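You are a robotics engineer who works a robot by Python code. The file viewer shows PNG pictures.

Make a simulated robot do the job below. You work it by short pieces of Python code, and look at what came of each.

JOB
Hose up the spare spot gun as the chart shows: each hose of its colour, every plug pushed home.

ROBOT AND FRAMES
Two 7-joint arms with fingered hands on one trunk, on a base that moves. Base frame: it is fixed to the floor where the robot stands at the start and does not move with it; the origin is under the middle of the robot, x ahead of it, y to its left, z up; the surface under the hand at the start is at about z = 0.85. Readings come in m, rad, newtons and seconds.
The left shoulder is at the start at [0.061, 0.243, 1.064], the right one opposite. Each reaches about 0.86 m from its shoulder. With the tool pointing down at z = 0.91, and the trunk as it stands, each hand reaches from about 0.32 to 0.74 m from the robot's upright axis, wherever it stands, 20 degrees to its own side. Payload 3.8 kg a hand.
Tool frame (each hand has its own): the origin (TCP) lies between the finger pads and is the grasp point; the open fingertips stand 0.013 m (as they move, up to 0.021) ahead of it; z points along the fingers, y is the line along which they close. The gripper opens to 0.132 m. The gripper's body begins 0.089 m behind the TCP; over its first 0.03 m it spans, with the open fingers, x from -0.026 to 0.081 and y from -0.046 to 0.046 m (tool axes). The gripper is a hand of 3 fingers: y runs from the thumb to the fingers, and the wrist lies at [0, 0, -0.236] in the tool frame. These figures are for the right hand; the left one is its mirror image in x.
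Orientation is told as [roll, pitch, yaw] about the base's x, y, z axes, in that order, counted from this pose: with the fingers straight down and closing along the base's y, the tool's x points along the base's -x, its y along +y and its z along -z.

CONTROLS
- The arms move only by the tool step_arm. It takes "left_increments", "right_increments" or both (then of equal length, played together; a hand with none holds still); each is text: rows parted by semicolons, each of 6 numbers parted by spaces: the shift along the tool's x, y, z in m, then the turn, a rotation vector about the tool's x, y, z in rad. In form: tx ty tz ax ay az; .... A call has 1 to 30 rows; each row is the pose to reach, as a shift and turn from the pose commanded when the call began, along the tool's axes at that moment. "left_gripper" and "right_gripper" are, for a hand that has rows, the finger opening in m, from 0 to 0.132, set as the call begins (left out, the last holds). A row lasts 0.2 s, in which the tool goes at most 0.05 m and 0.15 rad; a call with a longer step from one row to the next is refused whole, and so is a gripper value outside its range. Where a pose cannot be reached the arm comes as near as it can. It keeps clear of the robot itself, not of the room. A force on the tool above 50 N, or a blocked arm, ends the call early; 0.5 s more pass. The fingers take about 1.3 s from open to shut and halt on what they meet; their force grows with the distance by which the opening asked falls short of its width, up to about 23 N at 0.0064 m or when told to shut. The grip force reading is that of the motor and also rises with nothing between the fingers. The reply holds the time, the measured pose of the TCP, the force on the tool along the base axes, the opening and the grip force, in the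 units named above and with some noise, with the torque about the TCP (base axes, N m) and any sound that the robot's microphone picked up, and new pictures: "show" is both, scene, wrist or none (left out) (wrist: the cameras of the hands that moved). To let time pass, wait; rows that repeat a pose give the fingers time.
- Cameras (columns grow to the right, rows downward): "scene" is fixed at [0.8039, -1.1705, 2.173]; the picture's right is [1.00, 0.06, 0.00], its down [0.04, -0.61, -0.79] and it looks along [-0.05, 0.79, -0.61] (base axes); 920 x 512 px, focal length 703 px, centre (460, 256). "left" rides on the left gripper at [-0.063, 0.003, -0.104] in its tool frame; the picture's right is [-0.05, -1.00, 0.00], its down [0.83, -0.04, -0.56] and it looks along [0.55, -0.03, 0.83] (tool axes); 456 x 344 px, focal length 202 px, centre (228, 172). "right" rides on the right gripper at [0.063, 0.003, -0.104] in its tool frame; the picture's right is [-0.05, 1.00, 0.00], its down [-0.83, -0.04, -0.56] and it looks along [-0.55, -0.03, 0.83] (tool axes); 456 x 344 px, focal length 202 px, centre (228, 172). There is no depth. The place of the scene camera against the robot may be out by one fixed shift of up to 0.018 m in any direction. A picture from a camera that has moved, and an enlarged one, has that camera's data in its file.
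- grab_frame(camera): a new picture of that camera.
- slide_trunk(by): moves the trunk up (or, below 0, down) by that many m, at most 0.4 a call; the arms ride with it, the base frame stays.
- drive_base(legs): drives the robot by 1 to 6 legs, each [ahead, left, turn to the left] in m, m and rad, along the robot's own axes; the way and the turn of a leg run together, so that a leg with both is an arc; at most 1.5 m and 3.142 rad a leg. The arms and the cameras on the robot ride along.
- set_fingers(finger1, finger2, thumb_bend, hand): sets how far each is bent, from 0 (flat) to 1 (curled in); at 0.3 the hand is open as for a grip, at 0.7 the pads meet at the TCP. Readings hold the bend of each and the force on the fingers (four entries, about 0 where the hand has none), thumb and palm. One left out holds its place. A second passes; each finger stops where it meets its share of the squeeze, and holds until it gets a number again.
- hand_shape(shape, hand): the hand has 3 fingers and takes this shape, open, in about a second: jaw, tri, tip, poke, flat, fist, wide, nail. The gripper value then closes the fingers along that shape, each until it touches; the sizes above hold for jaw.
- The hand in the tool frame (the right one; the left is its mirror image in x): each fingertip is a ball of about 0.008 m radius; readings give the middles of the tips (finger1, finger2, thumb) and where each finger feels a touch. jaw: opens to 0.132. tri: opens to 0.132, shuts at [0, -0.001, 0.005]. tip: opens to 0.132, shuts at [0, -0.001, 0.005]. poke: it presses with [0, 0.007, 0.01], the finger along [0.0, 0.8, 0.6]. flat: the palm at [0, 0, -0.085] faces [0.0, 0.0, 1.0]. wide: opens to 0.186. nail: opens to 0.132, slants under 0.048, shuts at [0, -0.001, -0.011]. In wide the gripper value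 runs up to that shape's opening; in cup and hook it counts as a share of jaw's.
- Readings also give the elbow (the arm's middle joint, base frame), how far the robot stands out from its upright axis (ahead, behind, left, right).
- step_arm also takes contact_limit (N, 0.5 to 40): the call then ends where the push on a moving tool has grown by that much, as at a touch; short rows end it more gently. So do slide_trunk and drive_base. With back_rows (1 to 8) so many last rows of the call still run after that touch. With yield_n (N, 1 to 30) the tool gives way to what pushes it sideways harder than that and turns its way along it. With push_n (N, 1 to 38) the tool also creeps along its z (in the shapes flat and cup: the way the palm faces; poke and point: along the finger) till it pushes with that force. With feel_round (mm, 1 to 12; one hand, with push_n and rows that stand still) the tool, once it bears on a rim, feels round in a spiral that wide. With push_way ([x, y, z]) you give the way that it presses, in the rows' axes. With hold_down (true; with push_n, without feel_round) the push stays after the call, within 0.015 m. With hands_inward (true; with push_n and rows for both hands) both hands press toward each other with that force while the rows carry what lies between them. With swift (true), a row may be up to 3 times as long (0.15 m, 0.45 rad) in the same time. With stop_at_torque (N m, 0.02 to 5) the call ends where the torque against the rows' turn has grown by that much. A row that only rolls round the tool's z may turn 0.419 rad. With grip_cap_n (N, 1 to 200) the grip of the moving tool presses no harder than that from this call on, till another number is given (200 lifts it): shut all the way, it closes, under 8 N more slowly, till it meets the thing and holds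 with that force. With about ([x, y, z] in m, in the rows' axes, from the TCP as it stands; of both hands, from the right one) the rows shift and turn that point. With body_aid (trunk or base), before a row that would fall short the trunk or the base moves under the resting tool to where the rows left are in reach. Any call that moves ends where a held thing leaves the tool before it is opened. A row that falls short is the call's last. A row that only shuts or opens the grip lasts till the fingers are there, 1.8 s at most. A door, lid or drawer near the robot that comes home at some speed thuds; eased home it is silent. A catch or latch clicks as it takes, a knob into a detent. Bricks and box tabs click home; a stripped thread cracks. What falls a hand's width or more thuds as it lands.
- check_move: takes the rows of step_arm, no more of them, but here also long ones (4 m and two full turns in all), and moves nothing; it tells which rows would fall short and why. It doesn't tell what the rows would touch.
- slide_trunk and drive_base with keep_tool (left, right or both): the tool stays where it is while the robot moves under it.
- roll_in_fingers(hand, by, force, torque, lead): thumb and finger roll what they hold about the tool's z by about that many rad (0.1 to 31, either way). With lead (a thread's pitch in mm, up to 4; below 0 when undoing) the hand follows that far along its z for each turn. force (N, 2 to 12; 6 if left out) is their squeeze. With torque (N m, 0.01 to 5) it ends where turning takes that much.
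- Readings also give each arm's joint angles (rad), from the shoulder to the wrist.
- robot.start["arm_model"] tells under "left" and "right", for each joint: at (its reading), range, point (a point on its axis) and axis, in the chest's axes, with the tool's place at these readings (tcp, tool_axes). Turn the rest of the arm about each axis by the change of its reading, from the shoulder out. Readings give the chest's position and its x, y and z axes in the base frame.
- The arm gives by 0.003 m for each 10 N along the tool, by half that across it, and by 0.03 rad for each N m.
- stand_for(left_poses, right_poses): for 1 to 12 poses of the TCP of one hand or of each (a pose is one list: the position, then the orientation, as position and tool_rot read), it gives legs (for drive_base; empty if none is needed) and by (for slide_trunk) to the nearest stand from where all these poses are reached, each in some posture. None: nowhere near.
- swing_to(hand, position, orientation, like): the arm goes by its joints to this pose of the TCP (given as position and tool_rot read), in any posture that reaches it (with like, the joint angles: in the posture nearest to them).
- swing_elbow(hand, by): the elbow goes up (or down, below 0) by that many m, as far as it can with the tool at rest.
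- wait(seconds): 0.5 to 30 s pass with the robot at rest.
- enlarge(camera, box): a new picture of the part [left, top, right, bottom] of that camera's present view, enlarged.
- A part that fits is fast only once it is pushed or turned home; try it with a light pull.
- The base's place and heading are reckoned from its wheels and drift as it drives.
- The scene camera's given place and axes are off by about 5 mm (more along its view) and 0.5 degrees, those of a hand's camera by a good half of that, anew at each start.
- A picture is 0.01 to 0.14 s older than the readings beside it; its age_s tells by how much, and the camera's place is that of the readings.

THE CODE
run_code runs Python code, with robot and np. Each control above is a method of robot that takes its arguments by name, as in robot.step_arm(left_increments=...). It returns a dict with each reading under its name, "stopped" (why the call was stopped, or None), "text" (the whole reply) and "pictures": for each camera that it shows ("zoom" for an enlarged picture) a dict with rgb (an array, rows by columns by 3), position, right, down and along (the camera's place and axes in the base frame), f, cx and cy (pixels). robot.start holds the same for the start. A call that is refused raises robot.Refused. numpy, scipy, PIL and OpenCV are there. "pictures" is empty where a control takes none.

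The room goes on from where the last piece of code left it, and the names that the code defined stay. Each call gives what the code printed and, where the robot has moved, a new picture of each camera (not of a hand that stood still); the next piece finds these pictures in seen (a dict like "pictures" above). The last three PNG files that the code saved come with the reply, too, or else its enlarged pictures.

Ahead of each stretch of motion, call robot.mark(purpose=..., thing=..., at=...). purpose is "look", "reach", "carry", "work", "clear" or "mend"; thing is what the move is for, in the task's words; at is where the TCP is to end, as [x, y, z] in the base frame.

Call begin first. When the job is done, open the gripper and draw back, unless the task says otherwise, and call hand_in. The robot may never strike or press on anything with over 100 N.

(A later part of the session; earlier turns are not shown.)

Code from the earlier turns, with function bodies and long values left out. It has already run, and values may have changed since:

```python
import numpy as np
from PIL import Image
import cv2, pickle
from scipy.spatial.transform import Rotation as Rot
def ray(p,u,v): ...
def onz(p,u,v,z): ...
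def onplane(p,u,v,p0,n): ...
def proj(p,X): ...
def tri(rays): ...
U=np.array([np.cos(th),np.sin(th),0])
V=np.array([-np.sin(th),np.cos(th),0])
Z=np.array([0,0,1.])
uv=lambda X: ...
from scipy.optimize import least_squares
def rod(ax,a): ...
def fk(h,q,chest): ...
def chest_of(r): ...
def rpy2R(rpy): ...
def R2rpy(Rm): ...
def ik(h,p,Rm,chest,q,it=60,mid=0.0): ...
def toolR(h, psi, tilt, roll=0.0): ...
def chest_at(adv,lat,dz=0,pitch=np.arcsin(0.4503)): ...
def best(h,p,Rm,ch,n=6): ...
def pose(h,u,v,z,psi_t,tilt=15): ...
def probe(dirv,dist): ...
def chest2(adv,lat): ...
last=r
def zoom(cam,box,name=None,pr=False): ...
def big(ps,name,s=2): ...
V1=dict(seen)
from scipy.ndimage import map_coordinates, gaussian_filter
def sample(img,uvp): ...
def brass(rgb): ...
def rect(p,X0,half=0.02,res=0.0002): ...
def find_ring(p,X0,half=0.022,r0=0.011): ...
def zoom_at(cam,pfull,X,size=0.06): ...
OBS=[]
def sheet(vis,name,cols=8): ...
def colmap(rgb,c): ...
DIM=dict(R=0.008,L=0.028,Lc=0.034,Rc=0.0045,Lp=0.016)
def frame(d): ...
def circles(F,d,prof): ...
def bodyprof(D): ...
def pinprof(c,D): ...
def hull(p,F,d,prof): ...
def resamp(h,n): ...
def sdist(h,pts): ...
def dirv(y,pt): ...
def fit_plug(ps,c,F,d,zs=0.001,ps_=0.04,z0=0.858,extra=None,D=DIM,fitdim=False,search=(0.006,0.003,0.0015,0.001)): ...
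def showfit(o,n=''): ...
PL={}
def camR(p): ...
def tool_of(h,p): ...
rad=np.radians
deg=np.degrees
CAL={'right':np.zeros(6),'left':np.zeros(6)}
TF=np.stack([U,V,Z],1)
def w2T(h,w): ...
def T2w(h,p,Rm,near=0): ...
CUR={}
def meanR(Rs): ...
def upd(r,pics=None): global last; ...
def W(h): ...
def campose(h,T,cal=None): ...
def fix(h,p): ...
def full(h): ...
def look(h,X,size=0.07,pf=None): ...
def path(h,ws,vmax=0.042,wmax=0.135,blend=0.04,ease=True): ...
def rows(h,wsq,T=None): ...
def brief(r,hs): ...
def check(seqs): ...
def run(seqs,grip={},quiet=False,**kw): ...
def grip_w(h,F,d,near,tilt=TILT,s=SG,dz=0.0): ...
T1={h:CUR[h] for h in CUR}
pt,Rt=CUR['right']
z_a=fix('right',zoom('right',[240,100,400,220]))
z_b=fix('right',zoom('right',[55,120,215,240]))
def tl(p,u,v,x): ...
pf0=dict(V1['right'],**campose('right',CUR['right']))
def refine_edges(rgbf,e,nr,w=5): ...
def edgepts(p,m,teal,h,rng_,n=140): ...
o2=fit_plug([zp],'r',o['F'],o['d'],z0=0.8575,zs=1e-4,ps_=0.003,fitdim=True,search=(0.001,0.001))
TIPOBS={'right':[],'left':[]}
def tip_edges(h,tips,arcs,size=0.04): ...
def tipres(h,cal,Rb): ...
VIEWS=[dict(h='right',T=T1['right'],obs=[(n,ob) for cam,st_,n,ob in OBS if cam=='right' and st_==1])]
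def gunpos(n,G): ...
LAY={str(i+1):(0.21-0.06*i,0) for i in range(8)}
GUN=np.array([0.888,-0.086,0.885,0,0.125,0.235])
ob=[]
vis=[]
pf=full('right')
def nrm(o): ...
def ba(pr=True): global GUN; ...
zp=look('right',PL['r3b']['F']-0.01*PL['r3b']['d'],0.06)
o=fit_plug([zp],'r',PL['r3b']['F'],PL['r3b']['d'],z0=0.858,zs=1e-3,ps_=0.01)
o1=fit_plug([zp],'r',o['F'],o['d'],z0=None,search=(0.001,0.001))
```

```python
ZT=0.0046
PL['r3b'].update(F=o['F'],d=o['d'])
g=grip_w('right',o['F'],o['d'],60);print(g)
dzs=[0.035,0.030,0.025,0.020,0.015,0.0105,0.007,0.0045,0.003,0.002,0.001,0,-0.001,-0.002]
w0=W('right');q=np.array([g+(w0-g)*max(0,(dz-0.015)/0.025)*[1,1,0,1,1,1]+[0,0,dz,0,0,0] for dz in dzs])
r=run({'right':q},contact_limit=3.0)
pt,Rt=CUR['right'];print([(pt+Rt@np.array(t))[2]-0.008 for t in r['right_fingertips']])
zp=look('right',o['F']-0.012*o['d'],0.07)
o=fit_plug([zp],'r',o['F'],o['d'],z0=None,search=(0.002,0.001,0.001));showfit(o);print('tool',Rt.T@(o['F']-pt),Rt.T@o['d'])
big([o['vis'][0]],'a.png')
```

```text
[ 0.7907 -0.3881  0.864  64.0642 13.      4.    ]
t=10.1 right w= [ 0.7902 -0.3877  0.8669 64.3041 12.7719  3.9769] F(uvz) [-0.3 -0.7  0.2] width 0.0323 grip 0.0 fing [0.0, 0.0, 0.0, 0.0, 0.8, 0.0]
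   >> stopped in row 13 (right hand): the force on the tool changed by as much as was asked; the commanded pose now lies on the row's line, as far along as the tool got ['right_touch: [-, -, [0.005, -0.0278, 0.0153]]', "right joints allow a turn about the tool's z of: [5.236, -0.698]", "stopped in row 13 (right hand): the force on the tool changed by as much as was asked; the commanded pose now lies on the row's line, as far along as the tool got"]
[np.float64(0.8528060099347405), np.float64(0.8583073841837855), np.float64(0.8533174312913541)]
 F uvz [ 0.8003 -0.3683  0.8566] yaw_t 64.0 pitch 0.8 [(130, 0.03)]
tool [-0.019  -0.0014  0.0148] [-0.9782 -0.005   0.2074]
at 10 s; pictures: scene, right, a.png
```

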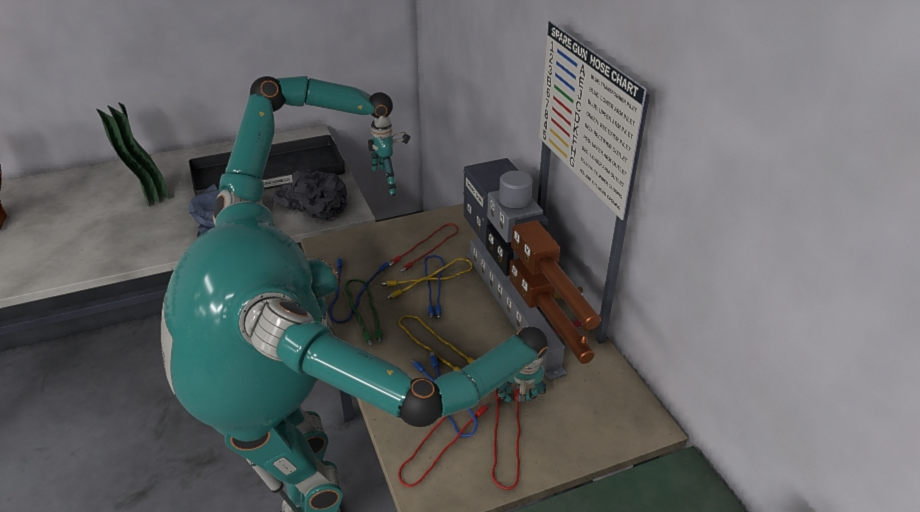

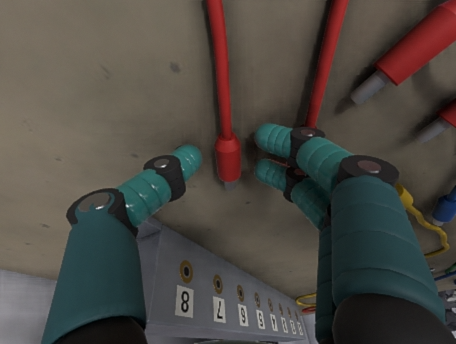

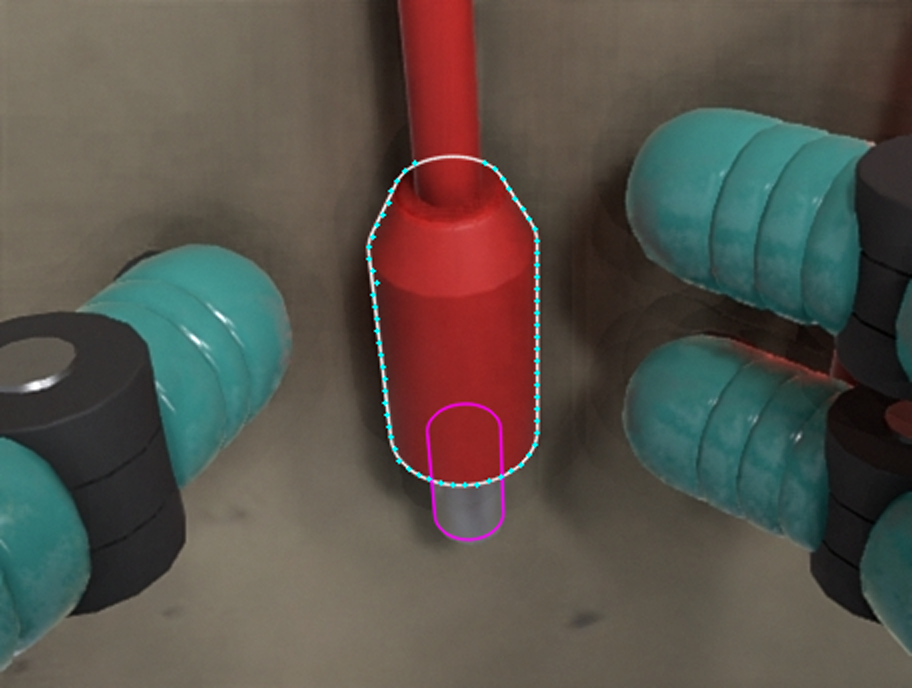

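```python
TABLE=0.8488
w0=W('right');w1=w0+[0.0005,-0.0003,-0.001,0,0,0]
r=run({'right':[w1]*4},{'right':0.0});print(r['right_fingertips'],r['right_bend'],r.get('right_touch'))
pt,Rt=CUR['right']
zp=look('right',o['F']-0.012*o['d'],0.06)
o=fit_plug([zp],'r',o['F'],o['d'],z0=None,search=(0.003,0.002,0.001,0.001));showfit(o);print('tool',Rt.T@(o['F']-pt),Rt.T@o['d'])
big([o['vis'][0]],'a.png')
```

```text
t=11.3 right w= [ 0.7898 -0.3884  0.8677 64.2145 12.7351  4.2004] F(uvz) [-2.6  0.4  5.3] width 0.007 grip 4.2 fing [6.1, 0.7, 0.0, 0.1, 1.4, 0.0]
   >> None ['left_mean force: [-0.08, -0.3, 0.14]', 'right_mean force: [-0.33, -0.13, 3.81]', 'right_touch: [[0.0162, 0.0136, 0.0144], [-0.0109, 0.0067, 0.0078], [-0.0004, -0.0074, 0.0074]]', "right joints allow a turn about the tool's z of: [5.236, -0.698]"]
[[0.0115, 0.0137, 0.0058], [-0.0128, 0.0141, 0.0059], [-0.0003, -0.0143, 0.0043]] [0.66, 0.66, 0.68] [[0.0162, 0.0136, 0.0144], [-0.0109, 0.0067, 0.0078], [-0.0004, -0.0074, 0.0074]]
 F uvz [ 0.8002 -0.3683  0.8572] yaw_t 60.3 pitch 0.7 [(83, 0.04)]
tool [-0.0198 -0.0014  0.0152] [-0.9767 -0.0673  0.2039]
at 11 s; pictures: scene, right, a.png
```

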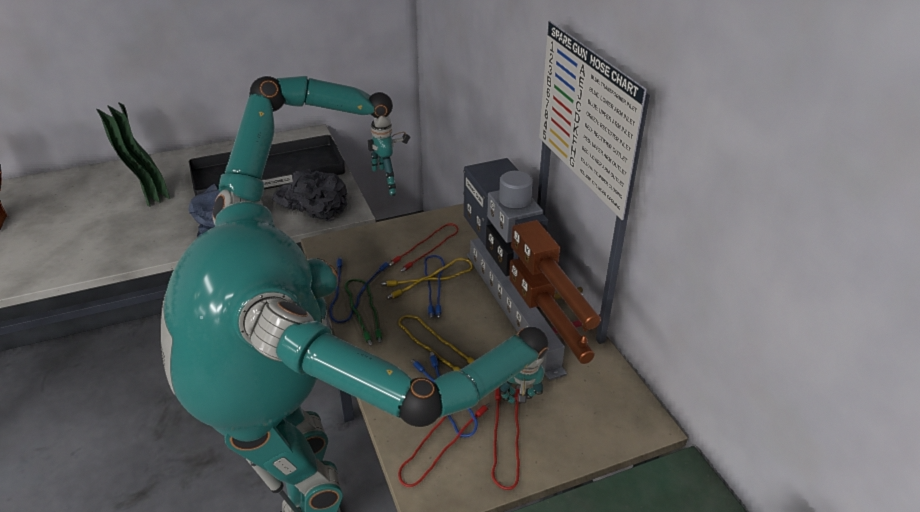

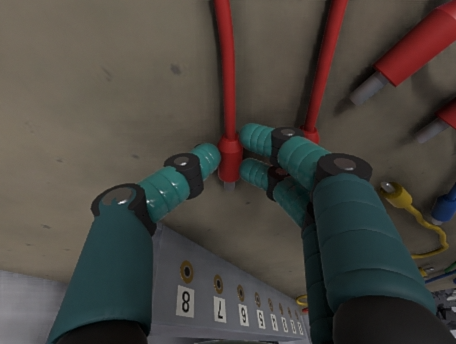

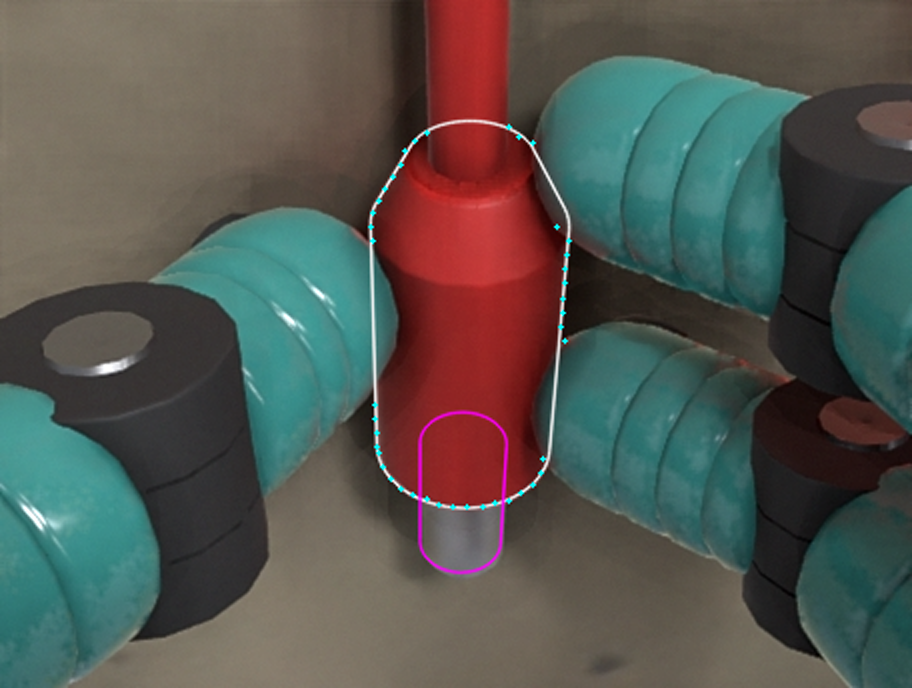

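```python
robot.mark(purpose='carry',thing='red hose plug to socket 8',at=list(gunpos('8',GUN)-0.05*U+0.01*Z))
w0=W('right')
r=run({'right':[w0+[0,0,dz,0,0,0] for dz in(0,0.002,0.006,0.013,0.021,0.028,0.032)]});print(r['right_fingertips'],r['right_bend'])
def inhand(h,c,Ft=None,dt=None,search=(0.004,0.002,0.001,0.001)):
    pt,Rt=CUR[h];sx=1 if h=='right' else -1
    Ft=np.array([-0.0195*sx,-0.001,0.0145]) if Ft is None else Ft;dt=np.array([-0.978*sx,-0.04,0.205]) if dt is None else dt
    F=pt+Rt@Ft;d=Rt@dt/np.linalg.norm(dt);zp=look(h,F-0.008*d,0.06)
    o=fit_plug([zp],c,F,d,z0=None,search=search);o['Ft']=Rt.T@(o['F']-pt);o['dt']=Rt.T@o['d'];o['zp']=zp
    showfit(o,'held');print('   in tool',o['Ft'],o['dt'],'tilt %.1f yaw %.1f'%(deg(np.arcsin(o['dt'][2])),deg(np.arcsin(o['dt'][1]))));return o
o=inhand('right','r');big([o['vis'][0]],'a.png')
```

```text
t=13.2 right w= [ 0.7896 -0.3885  0.8964 64.2074 12.857   3.9935] F(uvz) [ 0.7  0.7 -1. ] width 0.006 grip 4.5 fing [2.6, 2.9, 0.0, 0.1, 6.0, 0.0]
   >> None ['right_touch: [[0.01, 0.0067, 0.007], [-0.0094, 0.007, 0.0097], [-0.0006, -0.0061, 0.0065]]', "right joints allow a turn about the tool's z of: [5.236, -0.698]"]
[[0.0121, 0.0129, 0.0061], [-0.0121, 0.0125, 0.0062], [0.0004, -0.0122, 0.0039]] [0.67, 0.67, 0.68]
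held F uvz [ 0.8007 -0.3684  0.8844] yaw_t 58.8 pitch -1.0 [(68, 0.03)]
   in tool [-0.0197 -0.0021  0.0167] [-0.968  -0.0956  0.2321] tilt 13.4 yaw -5.5
at 13 s; pictures: scene, right, a.png
```

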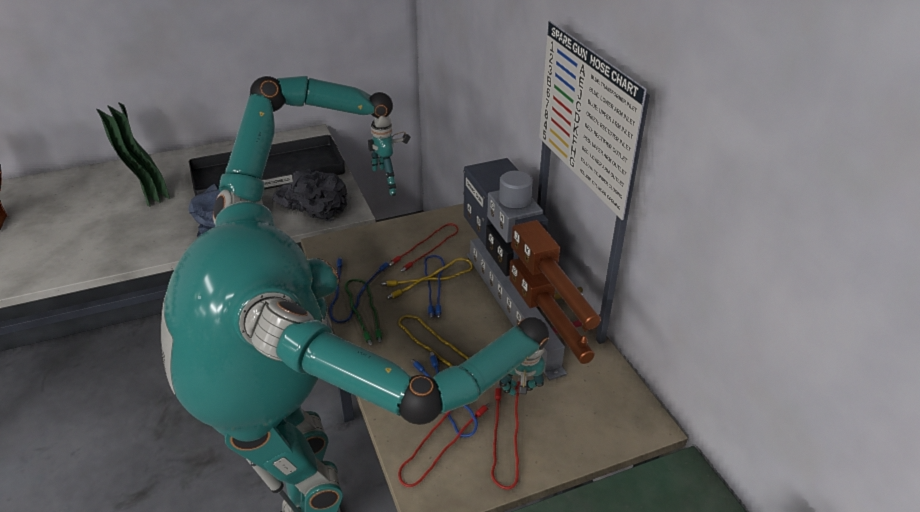

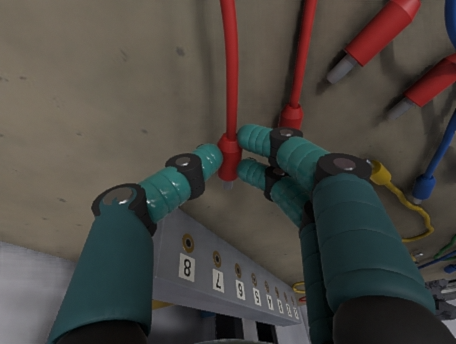

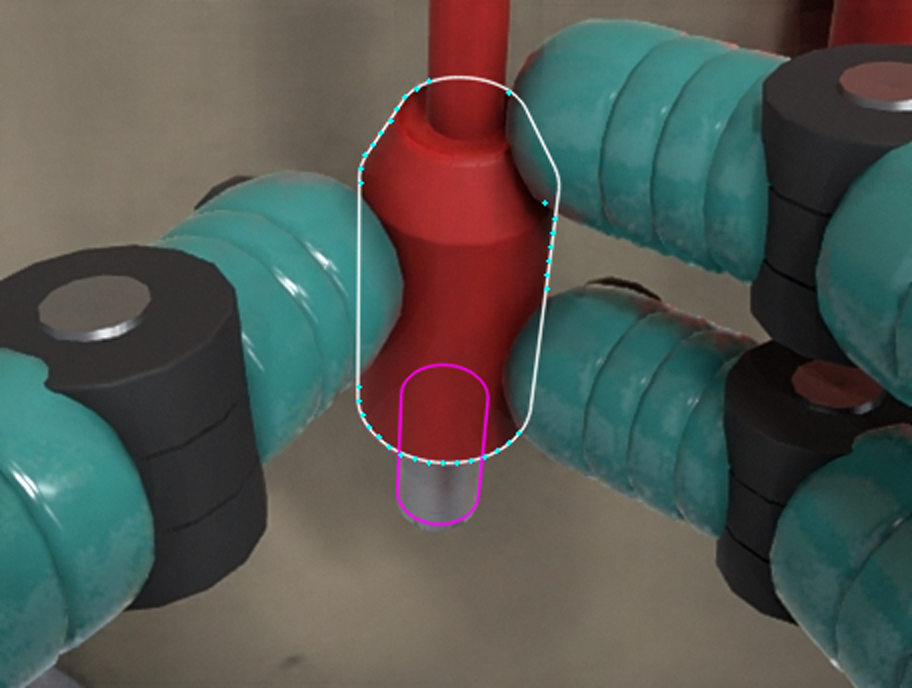

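```python
def gaxis():return TF@rod(Z,GUN[3])@np.array([1.,0,0])
def aim(h,Ft,dt,Fw,dw,roll):
    s=least_squares(lambda x:w2T(h,[0,0,0,x[0],x[1],roll])[1]@dt-dw,[0,13.]).x
    Rm=w2T(h,[0,0,0,s[0],s[1],roll])[1]
    return np.r_[TF.T@(Fw-Rm@Ft),s[0],s[1],roll]
def rings(h,names,add=True,pf=None):
    pf=pf or full(h);ob=[]
    for n in names:
        X=gunpos(n,GUN);c=proj(pf,X)
        if (X-pf['position'])@pf['along']<0.03 or not(8<c[0]<448 and 8<c[1]<336):continue
        o=find_ring(look(h,X,0.05,pf),X,half=0.018,r0=0.01)
        if o and o['q']>0.45 and abs(o['r']-0.0102)<0.0009 and np.linalg.norm(o['X']-X)<0.007:
            ob.append((n,o));print('  ring',n,'off(vz mm)',np.round((TF.T@(o['X']-X))[1:]*1000,1),'r %.4f q %.2f'%(o['r'],o['q']))
    if add and ob:VIEWS.append(dict(h=h,T=CUR[h],obs=ob))
    return dict(ob)
rings('right','8765');ba()
o=inhand('right','r',o['Ft'],o['dt'])
w=aim('right',o['Ft'],o['dt'],gunpos('8',GUN)-0.030*gaxis(),gaxis(),4.0);print(w)
q=path('right',[w+[-0.022,-0.012,0.002,6,0,0],w]);print(len(q),check({'right':q})['text'][:60])
r=run({'right':q})
o=inhand('right','r',o['Ft'],o['dt']);rg=rings('right','876')
big([o['vis'][0],look('right',gunpos('8',GUN)-0.01*U,0.06)],'a.png')
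```

```text
ring 8 off(vz mm) [0.8 0.2] r 0.0103 q 1.00
  ring 7 off(vz mm) [0.8 0.2] r 0.0102 q 1.00
  ring 6 off(vz mm) [0.9 0.1] r 0.0100 q 0.97
  ring 5 off(vz mm) [0.9 0.1] r 0.0099 q 0.90
GUN [ 0.8891 -0.0864  0.885   0.0026  0.1252  0.235 ] +- [0.0009 0.0009 0.0012 0.0038 0.0003 0.002 ] 
R [-0.002  -0.0015  0.0015 -0.0034 -0.0017  0.0027] +- [0.0007 0.0005 0.0012 0.0016 0.0018 0.0033] 
L [ 0.  0. -0. -0.  0.  0.] +- [0.003 0.003 0.003 0.005 0.005 0.005] chi2 4.3 155
held F uvz [ 0.8006 -0.3685  0.8845] yaw_t 58.9 pitch -0.8 [(68, 0.05)]
   in tool [-0.0196 -0.0021  0.0165] [-0.9688 -0.0939  0.2294] tilt 13.3 yaw -5.4
[ 0.8366 -0.2975  0.8965  5.5468 13.6982  4.    ]
10 every row is in reach
right fingertips at the last pose, as 
t=15.3 right w= [ 0.8098 -0.3219  0.8981 19.4397 13.7685  3.8787] F(uvz) [0.3 0.4 0.4] width 0.0001 grip 11.9 fing [0.0, 0.0, 0.0, 0.0, 0.0, 0.0]
   >> stopped in row 9 (right hand): the held thing left the tool; the commanded pose is now the measured one ["right joints allow a turn about the tool's z of: [4.538, -1.745]", 'stopped in row 9 (right hand): the held thing left the tool; the commanded pose is now the measured one']
held F uvz [ 0.8319 -0.3155  0.8866] yaw_t 14.0 pitch 0.1 [(0, None)]
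   in tool [-0.0196 -0.0021  0.0165] [-0.9688 -0.0939  0.2294] tilt 13.3 yaw -5.4
  ring 8 off(vz mm) [-1.  -1.1] r 0.0104 q 1.00
at 15 s; pictures: scene, right, a.png
```

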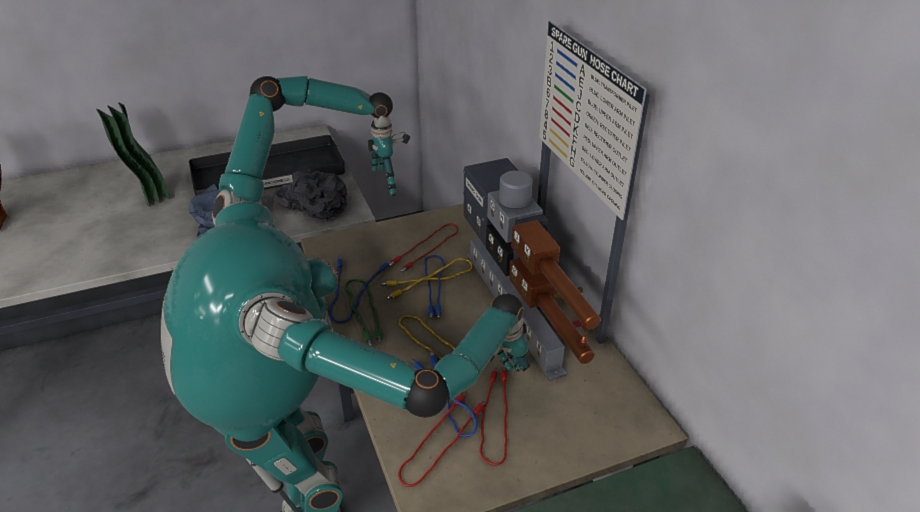

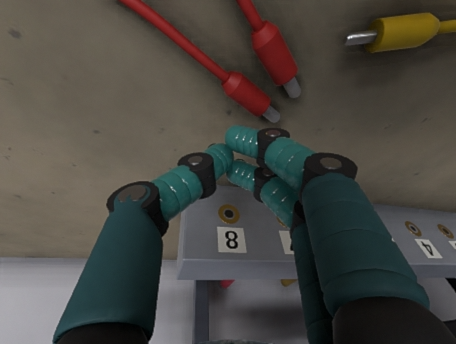

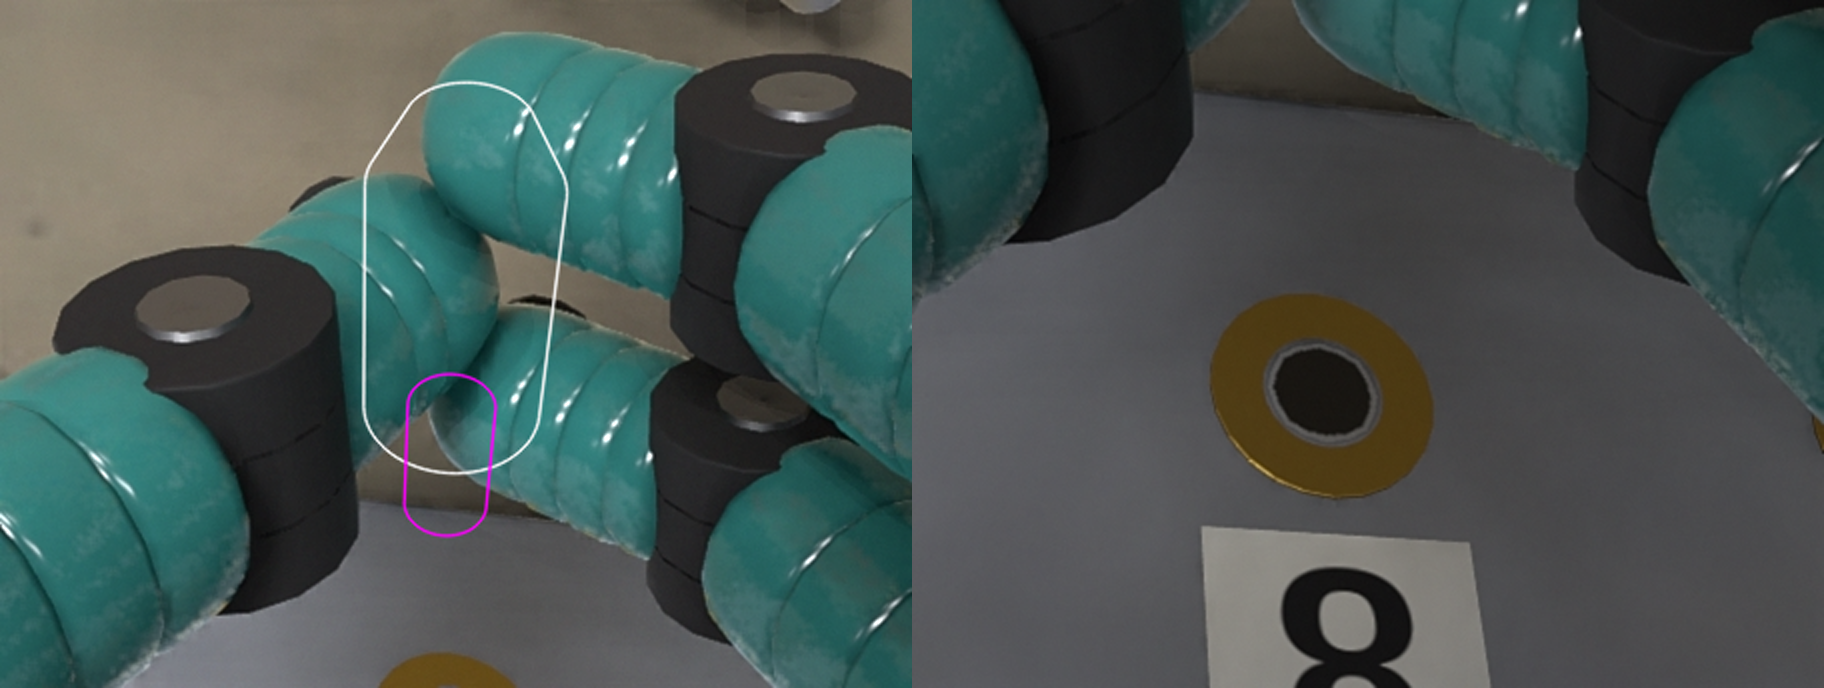

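```python
robot.mark(purpose='mend',thing='red hose plug that slipped',at=list(CUR['right'][0]))
r=robot.hand_shape(shape='nail',hand='right');upd(r,robot.grab_frame(camera='right')['pictures']);brief(r,['right']);print(r['right_fingertips'],r['right_bend'])
pf=full('right');ZP=0.8568
def seed(pf,tip,back,c):
    T=onz(pf,*tip,ZP);B=onz(pf,*back,ZP);d=(T-B)/np.linalg.norm(T-B);return dict(F=(T+B)/2+0.008*d,d=d,c=c)
def refit(h,q,pf=None,size=0.07,search=(0.005,0.003,0.0015,0.001),zs=0.001,ps_=0.03,n=''):
    o=fit_plug([look(h,q['F']-0.009*q['d'],size,pf)],q['c'],q['F'],q['d'],z0=ZP,zs=zs,ps_=ps_,search=search);showfit(o,n);q.update(F=o['F'],d=o['d']);return o
PL['r3b']=seed(pf,(277,120),(226,77),'r');PL['r3a']=seed(pf,(295,97),(260,25),'r')
vis=[refit('right',PL[n],pf,n=n)['vis'][0] for n in('r3b','r3a')]
sheet(vis,'a.png',2)
```

```text
t=16.4 right w= [ 0.8099 -0.3223  0.898  19.4127 13.6482  3.8039] F(uvz) [ 1.1 -0.4 -0.4] width 0.1319 grip 0.1 fing [0.0, 0.0, 0.0, 0.0, 0.0, 0.1]
[[0.0126, 0.0703, 0.0066], [-0.0122, 0.0645, 0.0088], [-0.0001, -0.0703, 0.0057]] [0.32, 0.35, 0.32]
r3b F uvz [ 0.793  -0.3002  0.8563] yaw_t 67.0 pitch 0.4 [(130, 0.07)]
r3a F uvz [ 0.7694 -0.2941  0.8566] yaw_t 54.4 pitch 0.1 [(130, 0.04)]
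at 16 s; pictures: scene, right, a.png
```

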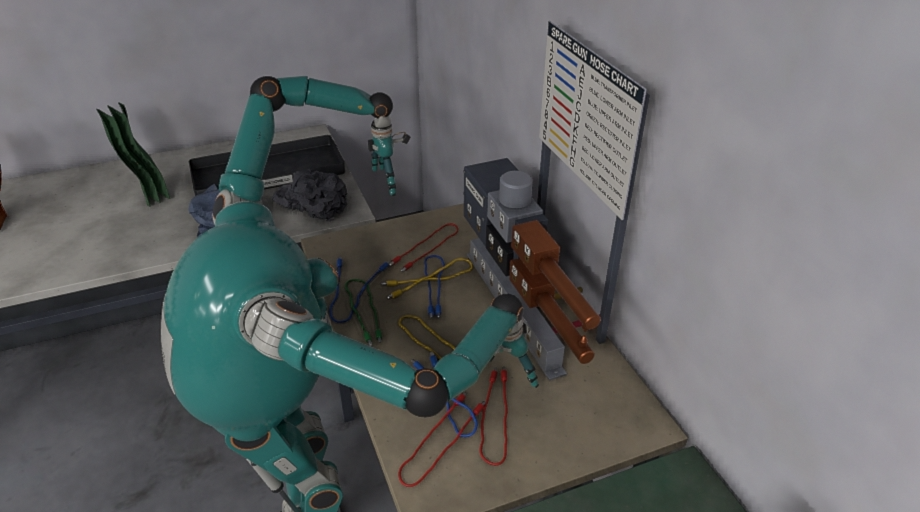

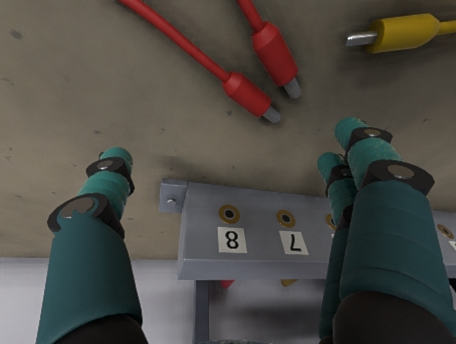

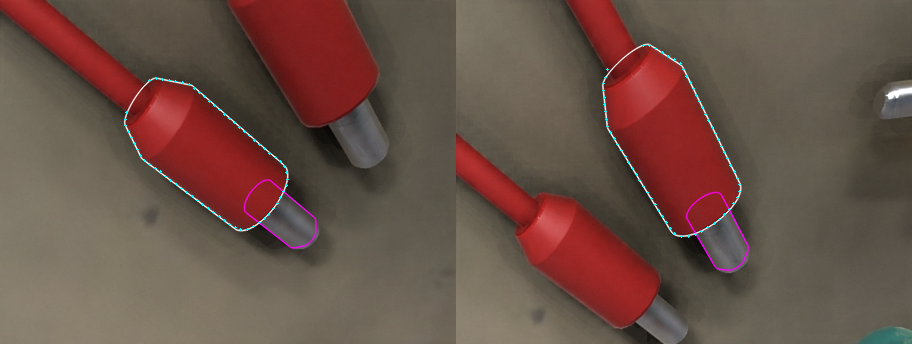

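```python
g=grip_w('right',PL['r3a']['F'],PL['r3a']['d'],60);hv=g+[0,0,0.035,0,0,0]
robot.mark(purpose='reach',thing='red hose plug for socket 8',at=list(w2T('right',g)[0]))
q=path('right',[hv]);q=np.r_[q,q[-1:]]
r=run({'right':q},{'right':0.028});print(r['right_fingertips'],r['right_bend'])
pf=full('right');pt,Rt=CUR['right']
z_a=fix('right',zoom('right',[150,90,370,230]))
Xs=pt+np.array([0,-0.012,0]);zs=zoom_at('scene',seen['scene'],Xs+[0,0,0.02],0.14)
big([z_a],'a.png');Image.fromarray(zs['rgb']).save('b.png')
```

```text
t=18.5 right w= [ 0.7568 -0.3104  0.8982 54.2529 13.0646  3.9687] F(uvz) [-0.3  0.  -0.4] width 0.0306 grip 0.0 fing [0.0, 0.0, 0.1, 0.0, 0.0, 0.1]
   >> None ["right joints allow a turn about the tool's z of: [4.712, -1.047]"]
[[0.0119, 0.0221, -0.0108], [-0.0121, 0.0224, -0.0108], [0.0001, -0.0247, -0.0125]] [0.67, 0.66, 0.49]
at 18 s; pictures: scene, right, a.png, b.png
```

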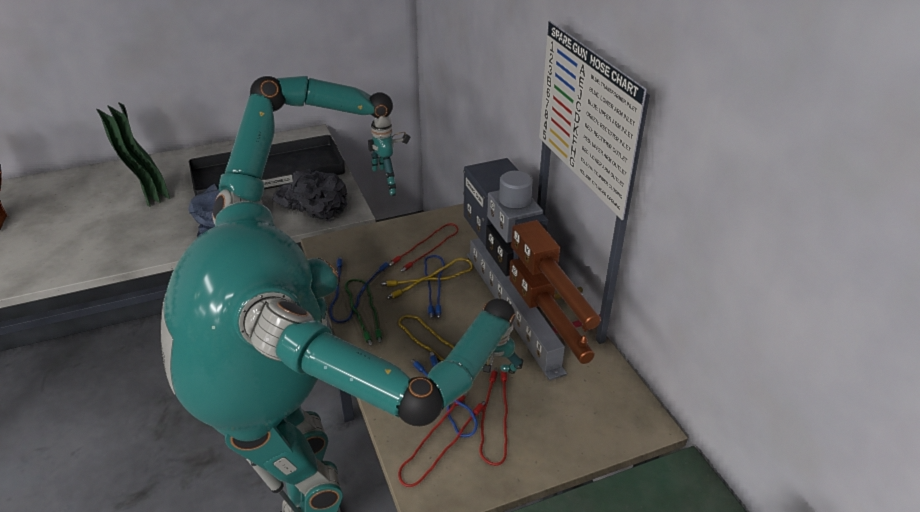

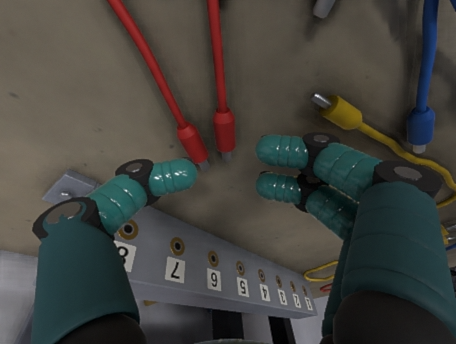

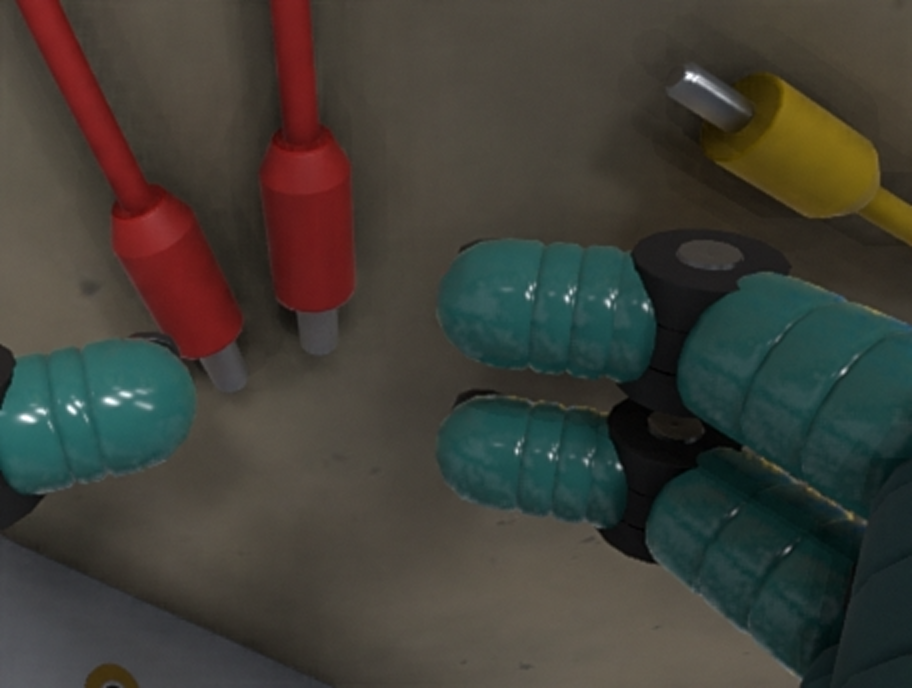

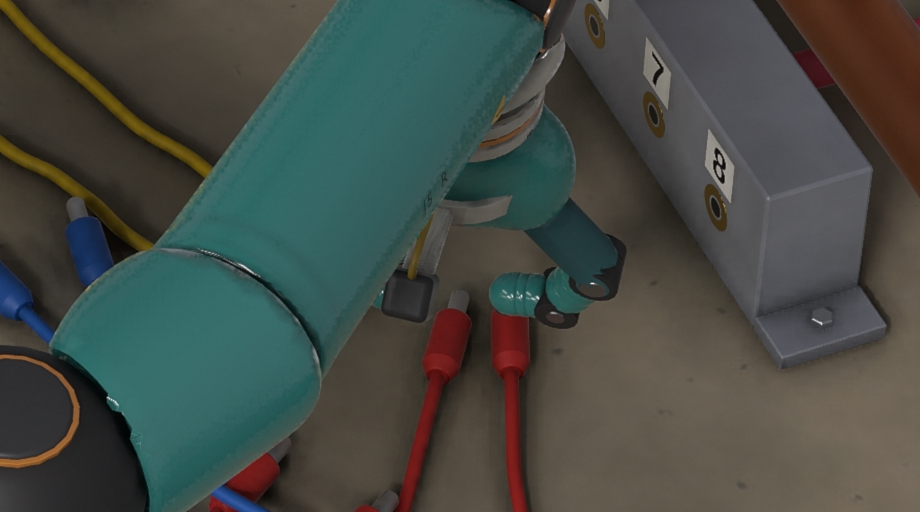

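```python
pf=full('right');pt,Rt=CUR['right']
z_b=fix('right',zoom('right',[30,140,210,260]));z_c=fix('right',zoom('right',[250,110,430,230]))
big([z_b,z_c],'a.png')
for n,(u,v,x) in dict(f1dist=(320,139,.0225),f1mid=(406,171,.024),tdist=(134,167,.0105),tmid=(68,212,.012),f1tip=(271,150,.012),f2tip=(270,185,-.012),ttip=(182,173,0)).items():print(n,tl(pf,u,v,x))
print('nails',tl(z_a,150/2,333/2,0.004),tl(z_a,470/2,243/2,0.016))
rings('right','8765');ba()
for n in('r3b','r3a','y2b'):refit('right',PL[n],pf,n=n)
```

```text
f1dist [ 0.0225  0.0392 -0.0232]
f1mid [ 0.024   0.0542 -0.0514]
tdist [ 0.0105 -0.0468 -0.0192]
tmid [ 0.012  -0.0581 -0.0504]
f1tip [ 0.012   0.0211 -0.0114]
f2tip [-0.012   0.0225 -0.0094]
ttip [-0.     -0.0267 -0.0106]
nails [ 0.004  -0.0254 -0.0004] [ 0.016   0.0184 -0.0023]
  ring 8 off(vz mm) [ 0.  -0.1] r 0.0103 q 0.67
  ring 7 off(vz mm) [ 0.3 -0.2] r 0.0103 q 1.00
  ring 6 off(vz mm) [ 0.6 -0.4] r 0.0102 q 1.00
  ring 5 off(vz mm) [ 1.  -0.5] r 0.0101 q 1.00
GUN [ 0.8892 -0.087   0.8849  0.0002  0.1251  0.235 ] +- [0.0008 0.0007 0.0011 0.0036 0.0002 0.002 ] 
R [-0.002  -0.0013  0.0017 -0.0038 -0.0024  0.0048] +- [0.0006 0.0005 0.0011 0.0016 0.0016 0.0031] 
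L [ 0. -0.  0.  0.  0. -0.] +- [0.003 0.003 0.003 0.005 0.005 0.005] chi2 7.8 165
r3b F uvz [ 0.7943 -0.2983  0.8563] yaw_t 67.2 pitch 1.0 [(126, 0.06)]
r3a F uvz [ 0.7707 -0.2923  0.8566] yaw_t 54.4 pitch 0.5 [(130, 0.04)]
y2b F uvz [ 0.7366 -0.2551  0.8568] yaw_t -69.0 pitch 0.0 [(0, None)]
at 18 s; pictures: a.png
```

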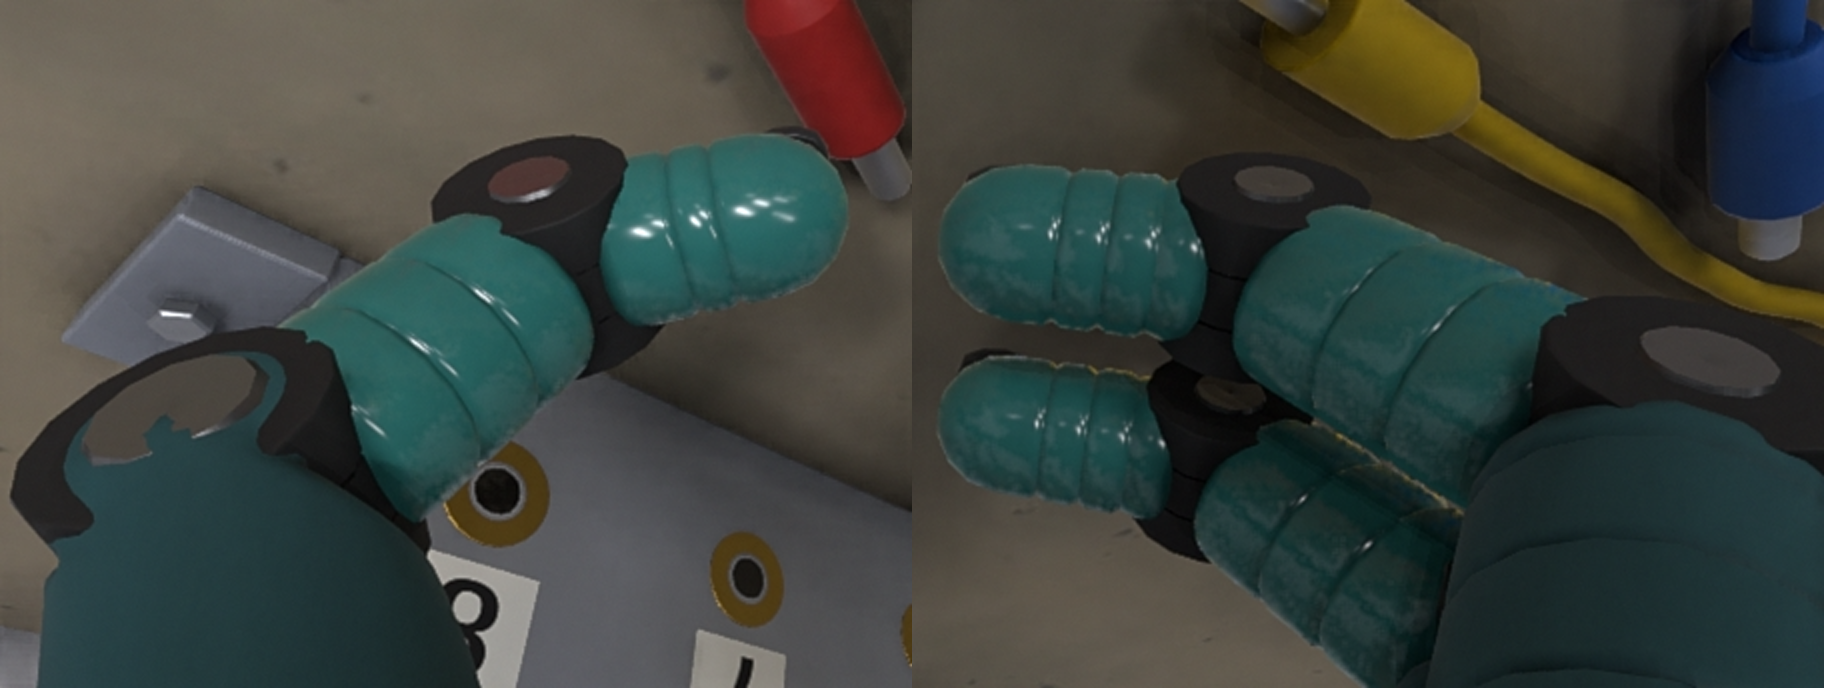

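```python
ZT=-0.0074
def grip_w(h,F,d,near,tilt=13.,s=0.020,dz=0.0,dpsi=0.,roll=5.0):
    sg=1 if h=='right' else -1
    psi=deg(np.arctan2(d@V,d@U))+dpsi;psi+=360*np.round((near-psi)/360)
    _,Rm=w2T(h,[0,0,0,psi,tilt,sg*roll]);dh=np.r_[d[:2],0];C=F-s*dh/np.linalg.norm(dh);C=np.r_[C[:2],TABLE+0.008+dz]
    return np.r_[TF.T@(C-Rm@np.array([0,-0.001,ZT])),psi,tilt,sg*roll]
def off(w,fw=0.,lf=0.,up=0.):
    a=rad(w[3]);return w+np.array([fw*np.cos(a)-lf*np.sin(a),fw*np.sin(a)+lf*np.cos(a),up,0,0,0])
q_=PL['r3b'];g=grip_w('right',q_['F'],q_['d'],60,dpsi=-2);print(g)
robot.mark(purpose='reach',thing='red hose plug for socket 8',at=list(w2T('right',off(g,0,-0.022))[0]))
q=path('right',[off(g,0,-0.009,0.024)],ease=False,vmax=0.012,wmax=0.06)
q=np.r_[q,[off(g,0,-l,u) for l,u in[(.009,.018),(.009,.012),(.010,.008),(.013,.006),(.016,.004),(.019,.0025),(.021,.0012),(.022,0),(.022,-.001),(.022,-.002)]]]
r=run({'right':q},contact_limit=3.0);print(r['right_fingertips'])
pt,Rt=CUR['right']
o=inhand('right','r',np.array([-0.0195,0.005,-0.003]),np.array([-0.975,-0.03,0.22]),search=(0.006,0.003,0.0015,0.001))
big([o['vis'][0]],'a.png')
```

```text
[ 0.7858 -0.3145  0.8497 65.1885 13.      5.    ]
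t=22.3 right w= [ 0.8015 -0.3212  0.854  65.4476 13.0446  5.2478] F(uvz) [-0.7 -1.5  1.9] width 0.0288 grip 0.1 fing [2.0, 0.0, 0.0, 0.0, 0.0, 0.0]
   >> stopped in row 11 (right hand): the force on the tool changed by as much as was asked; the commanded pose now lies on the row's line, as far along as the tool got ['right_touch: [[0.0093, 0.044, -0.0098], -, -]', "right joints allow a turn about the tool's z of: [5.236, -0.698]", "stopped in row 11 (right hand): the force on the tool changed by as much as was asked; the commanded pose now lies on the row's line, as far along as the tool got"]
[[0.0118, 0.0218, -0.0095], [-0.0121, 0.0224, -0.0108], [0.0001, -0.0226, -0.0125]]
held F uvz [ 0.8029 -0.3022  0.8571] yaw_t 61.9 pitch 0.1 [(118, 0.07)]
   in tool [-0.0179  0.0069  0.0016] [-0.974  -0.0613  0.218 ] tilt 12.6 yaw -3.5
at 22 s; pictures: scene, right, a.png
```

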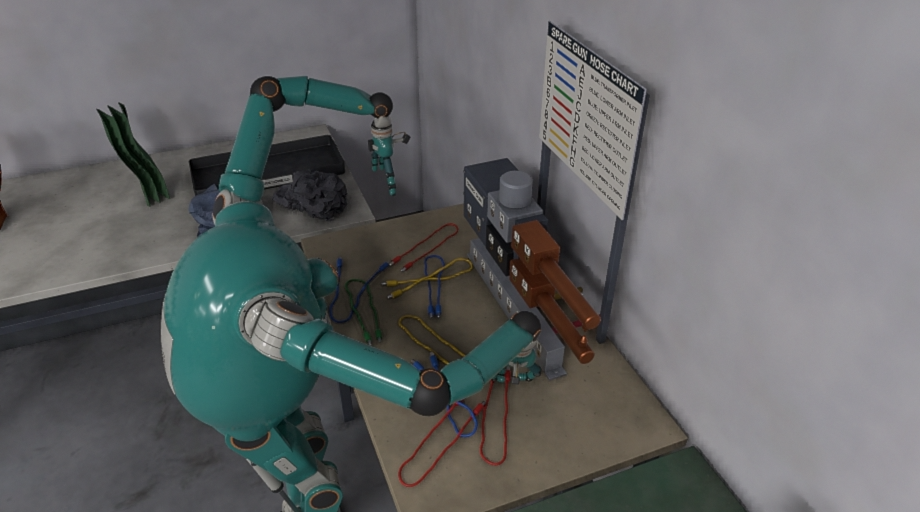

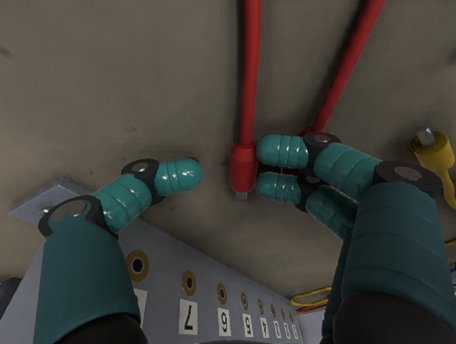

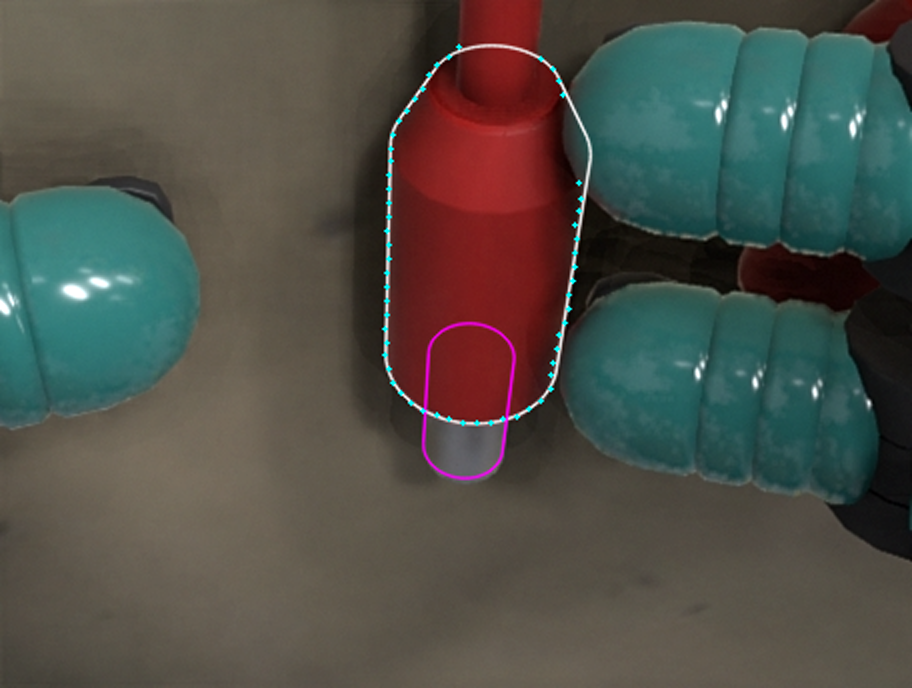

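```python
w0=W('right');w0[3]-=0.0
q=[off(w0,0,-l,u)+[0,0,0,-a,0,0] for l,u,a in[(.001,.002,0),(.005,.002,.5),(.010,.002,1),(.014,.001,1.5),(.017,-.001,2),(.018,-.003,2),(.018,-.0042,2),(.018,-.0052,2),(.018,-.0062,2),(.018,-.0072,2)]]
r=run({'right':q},contact_limit=3.0);print(r['right_fingertips'])
o=inhand('right','r',o['Ft']+[0,0,-0.004],o['dt'],search=(0.005,0.003,0.0015,0.001))
big([o['vis'][0]],'a.png')
```

```text
t=24.9 right w= [ 0.8184 -0.3289  0.8494 63.4191 13.0893  5.0581] F(uvz) [-0.8 -0.5  0. ] width 0.0282 grip 0.0 fing [0.2, 0.1, 0.0, 0.0, 0.6, 0.1]
   >> stopped in row 10 (right hand): the force on the tool changed by as much as was asked; the commanded pose now lies on the row's line, as far along as the tool got ['right_touch: [-, -, [0.0043, -0.0248, -0.0044]]', "right joints allow a turn about the tool's z of: [5.236, -0.698]", "stopped in row 10 (right hand): the force on the tool changed by as much as was asked; the commanded pose now lies on the row's line, as far along as the tool got"]
[[0.0118, 0.022, -0.0109], [-0.0121, 0.0224, -0.0108], [0.0001, -0.0226, -0.0125]]
held F uvz [ 0.8237 -0.3129  0.8571] yaw_t 55.1 pitch -0.5 [(128, 0.06)]
   in tool [-0.0179  0.0031 -0.0035] [-0.9645 -0.1456  0.2203] tilt 12.7 yaw -8.4
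at 25 s; pictures: scene, right, a.png
```

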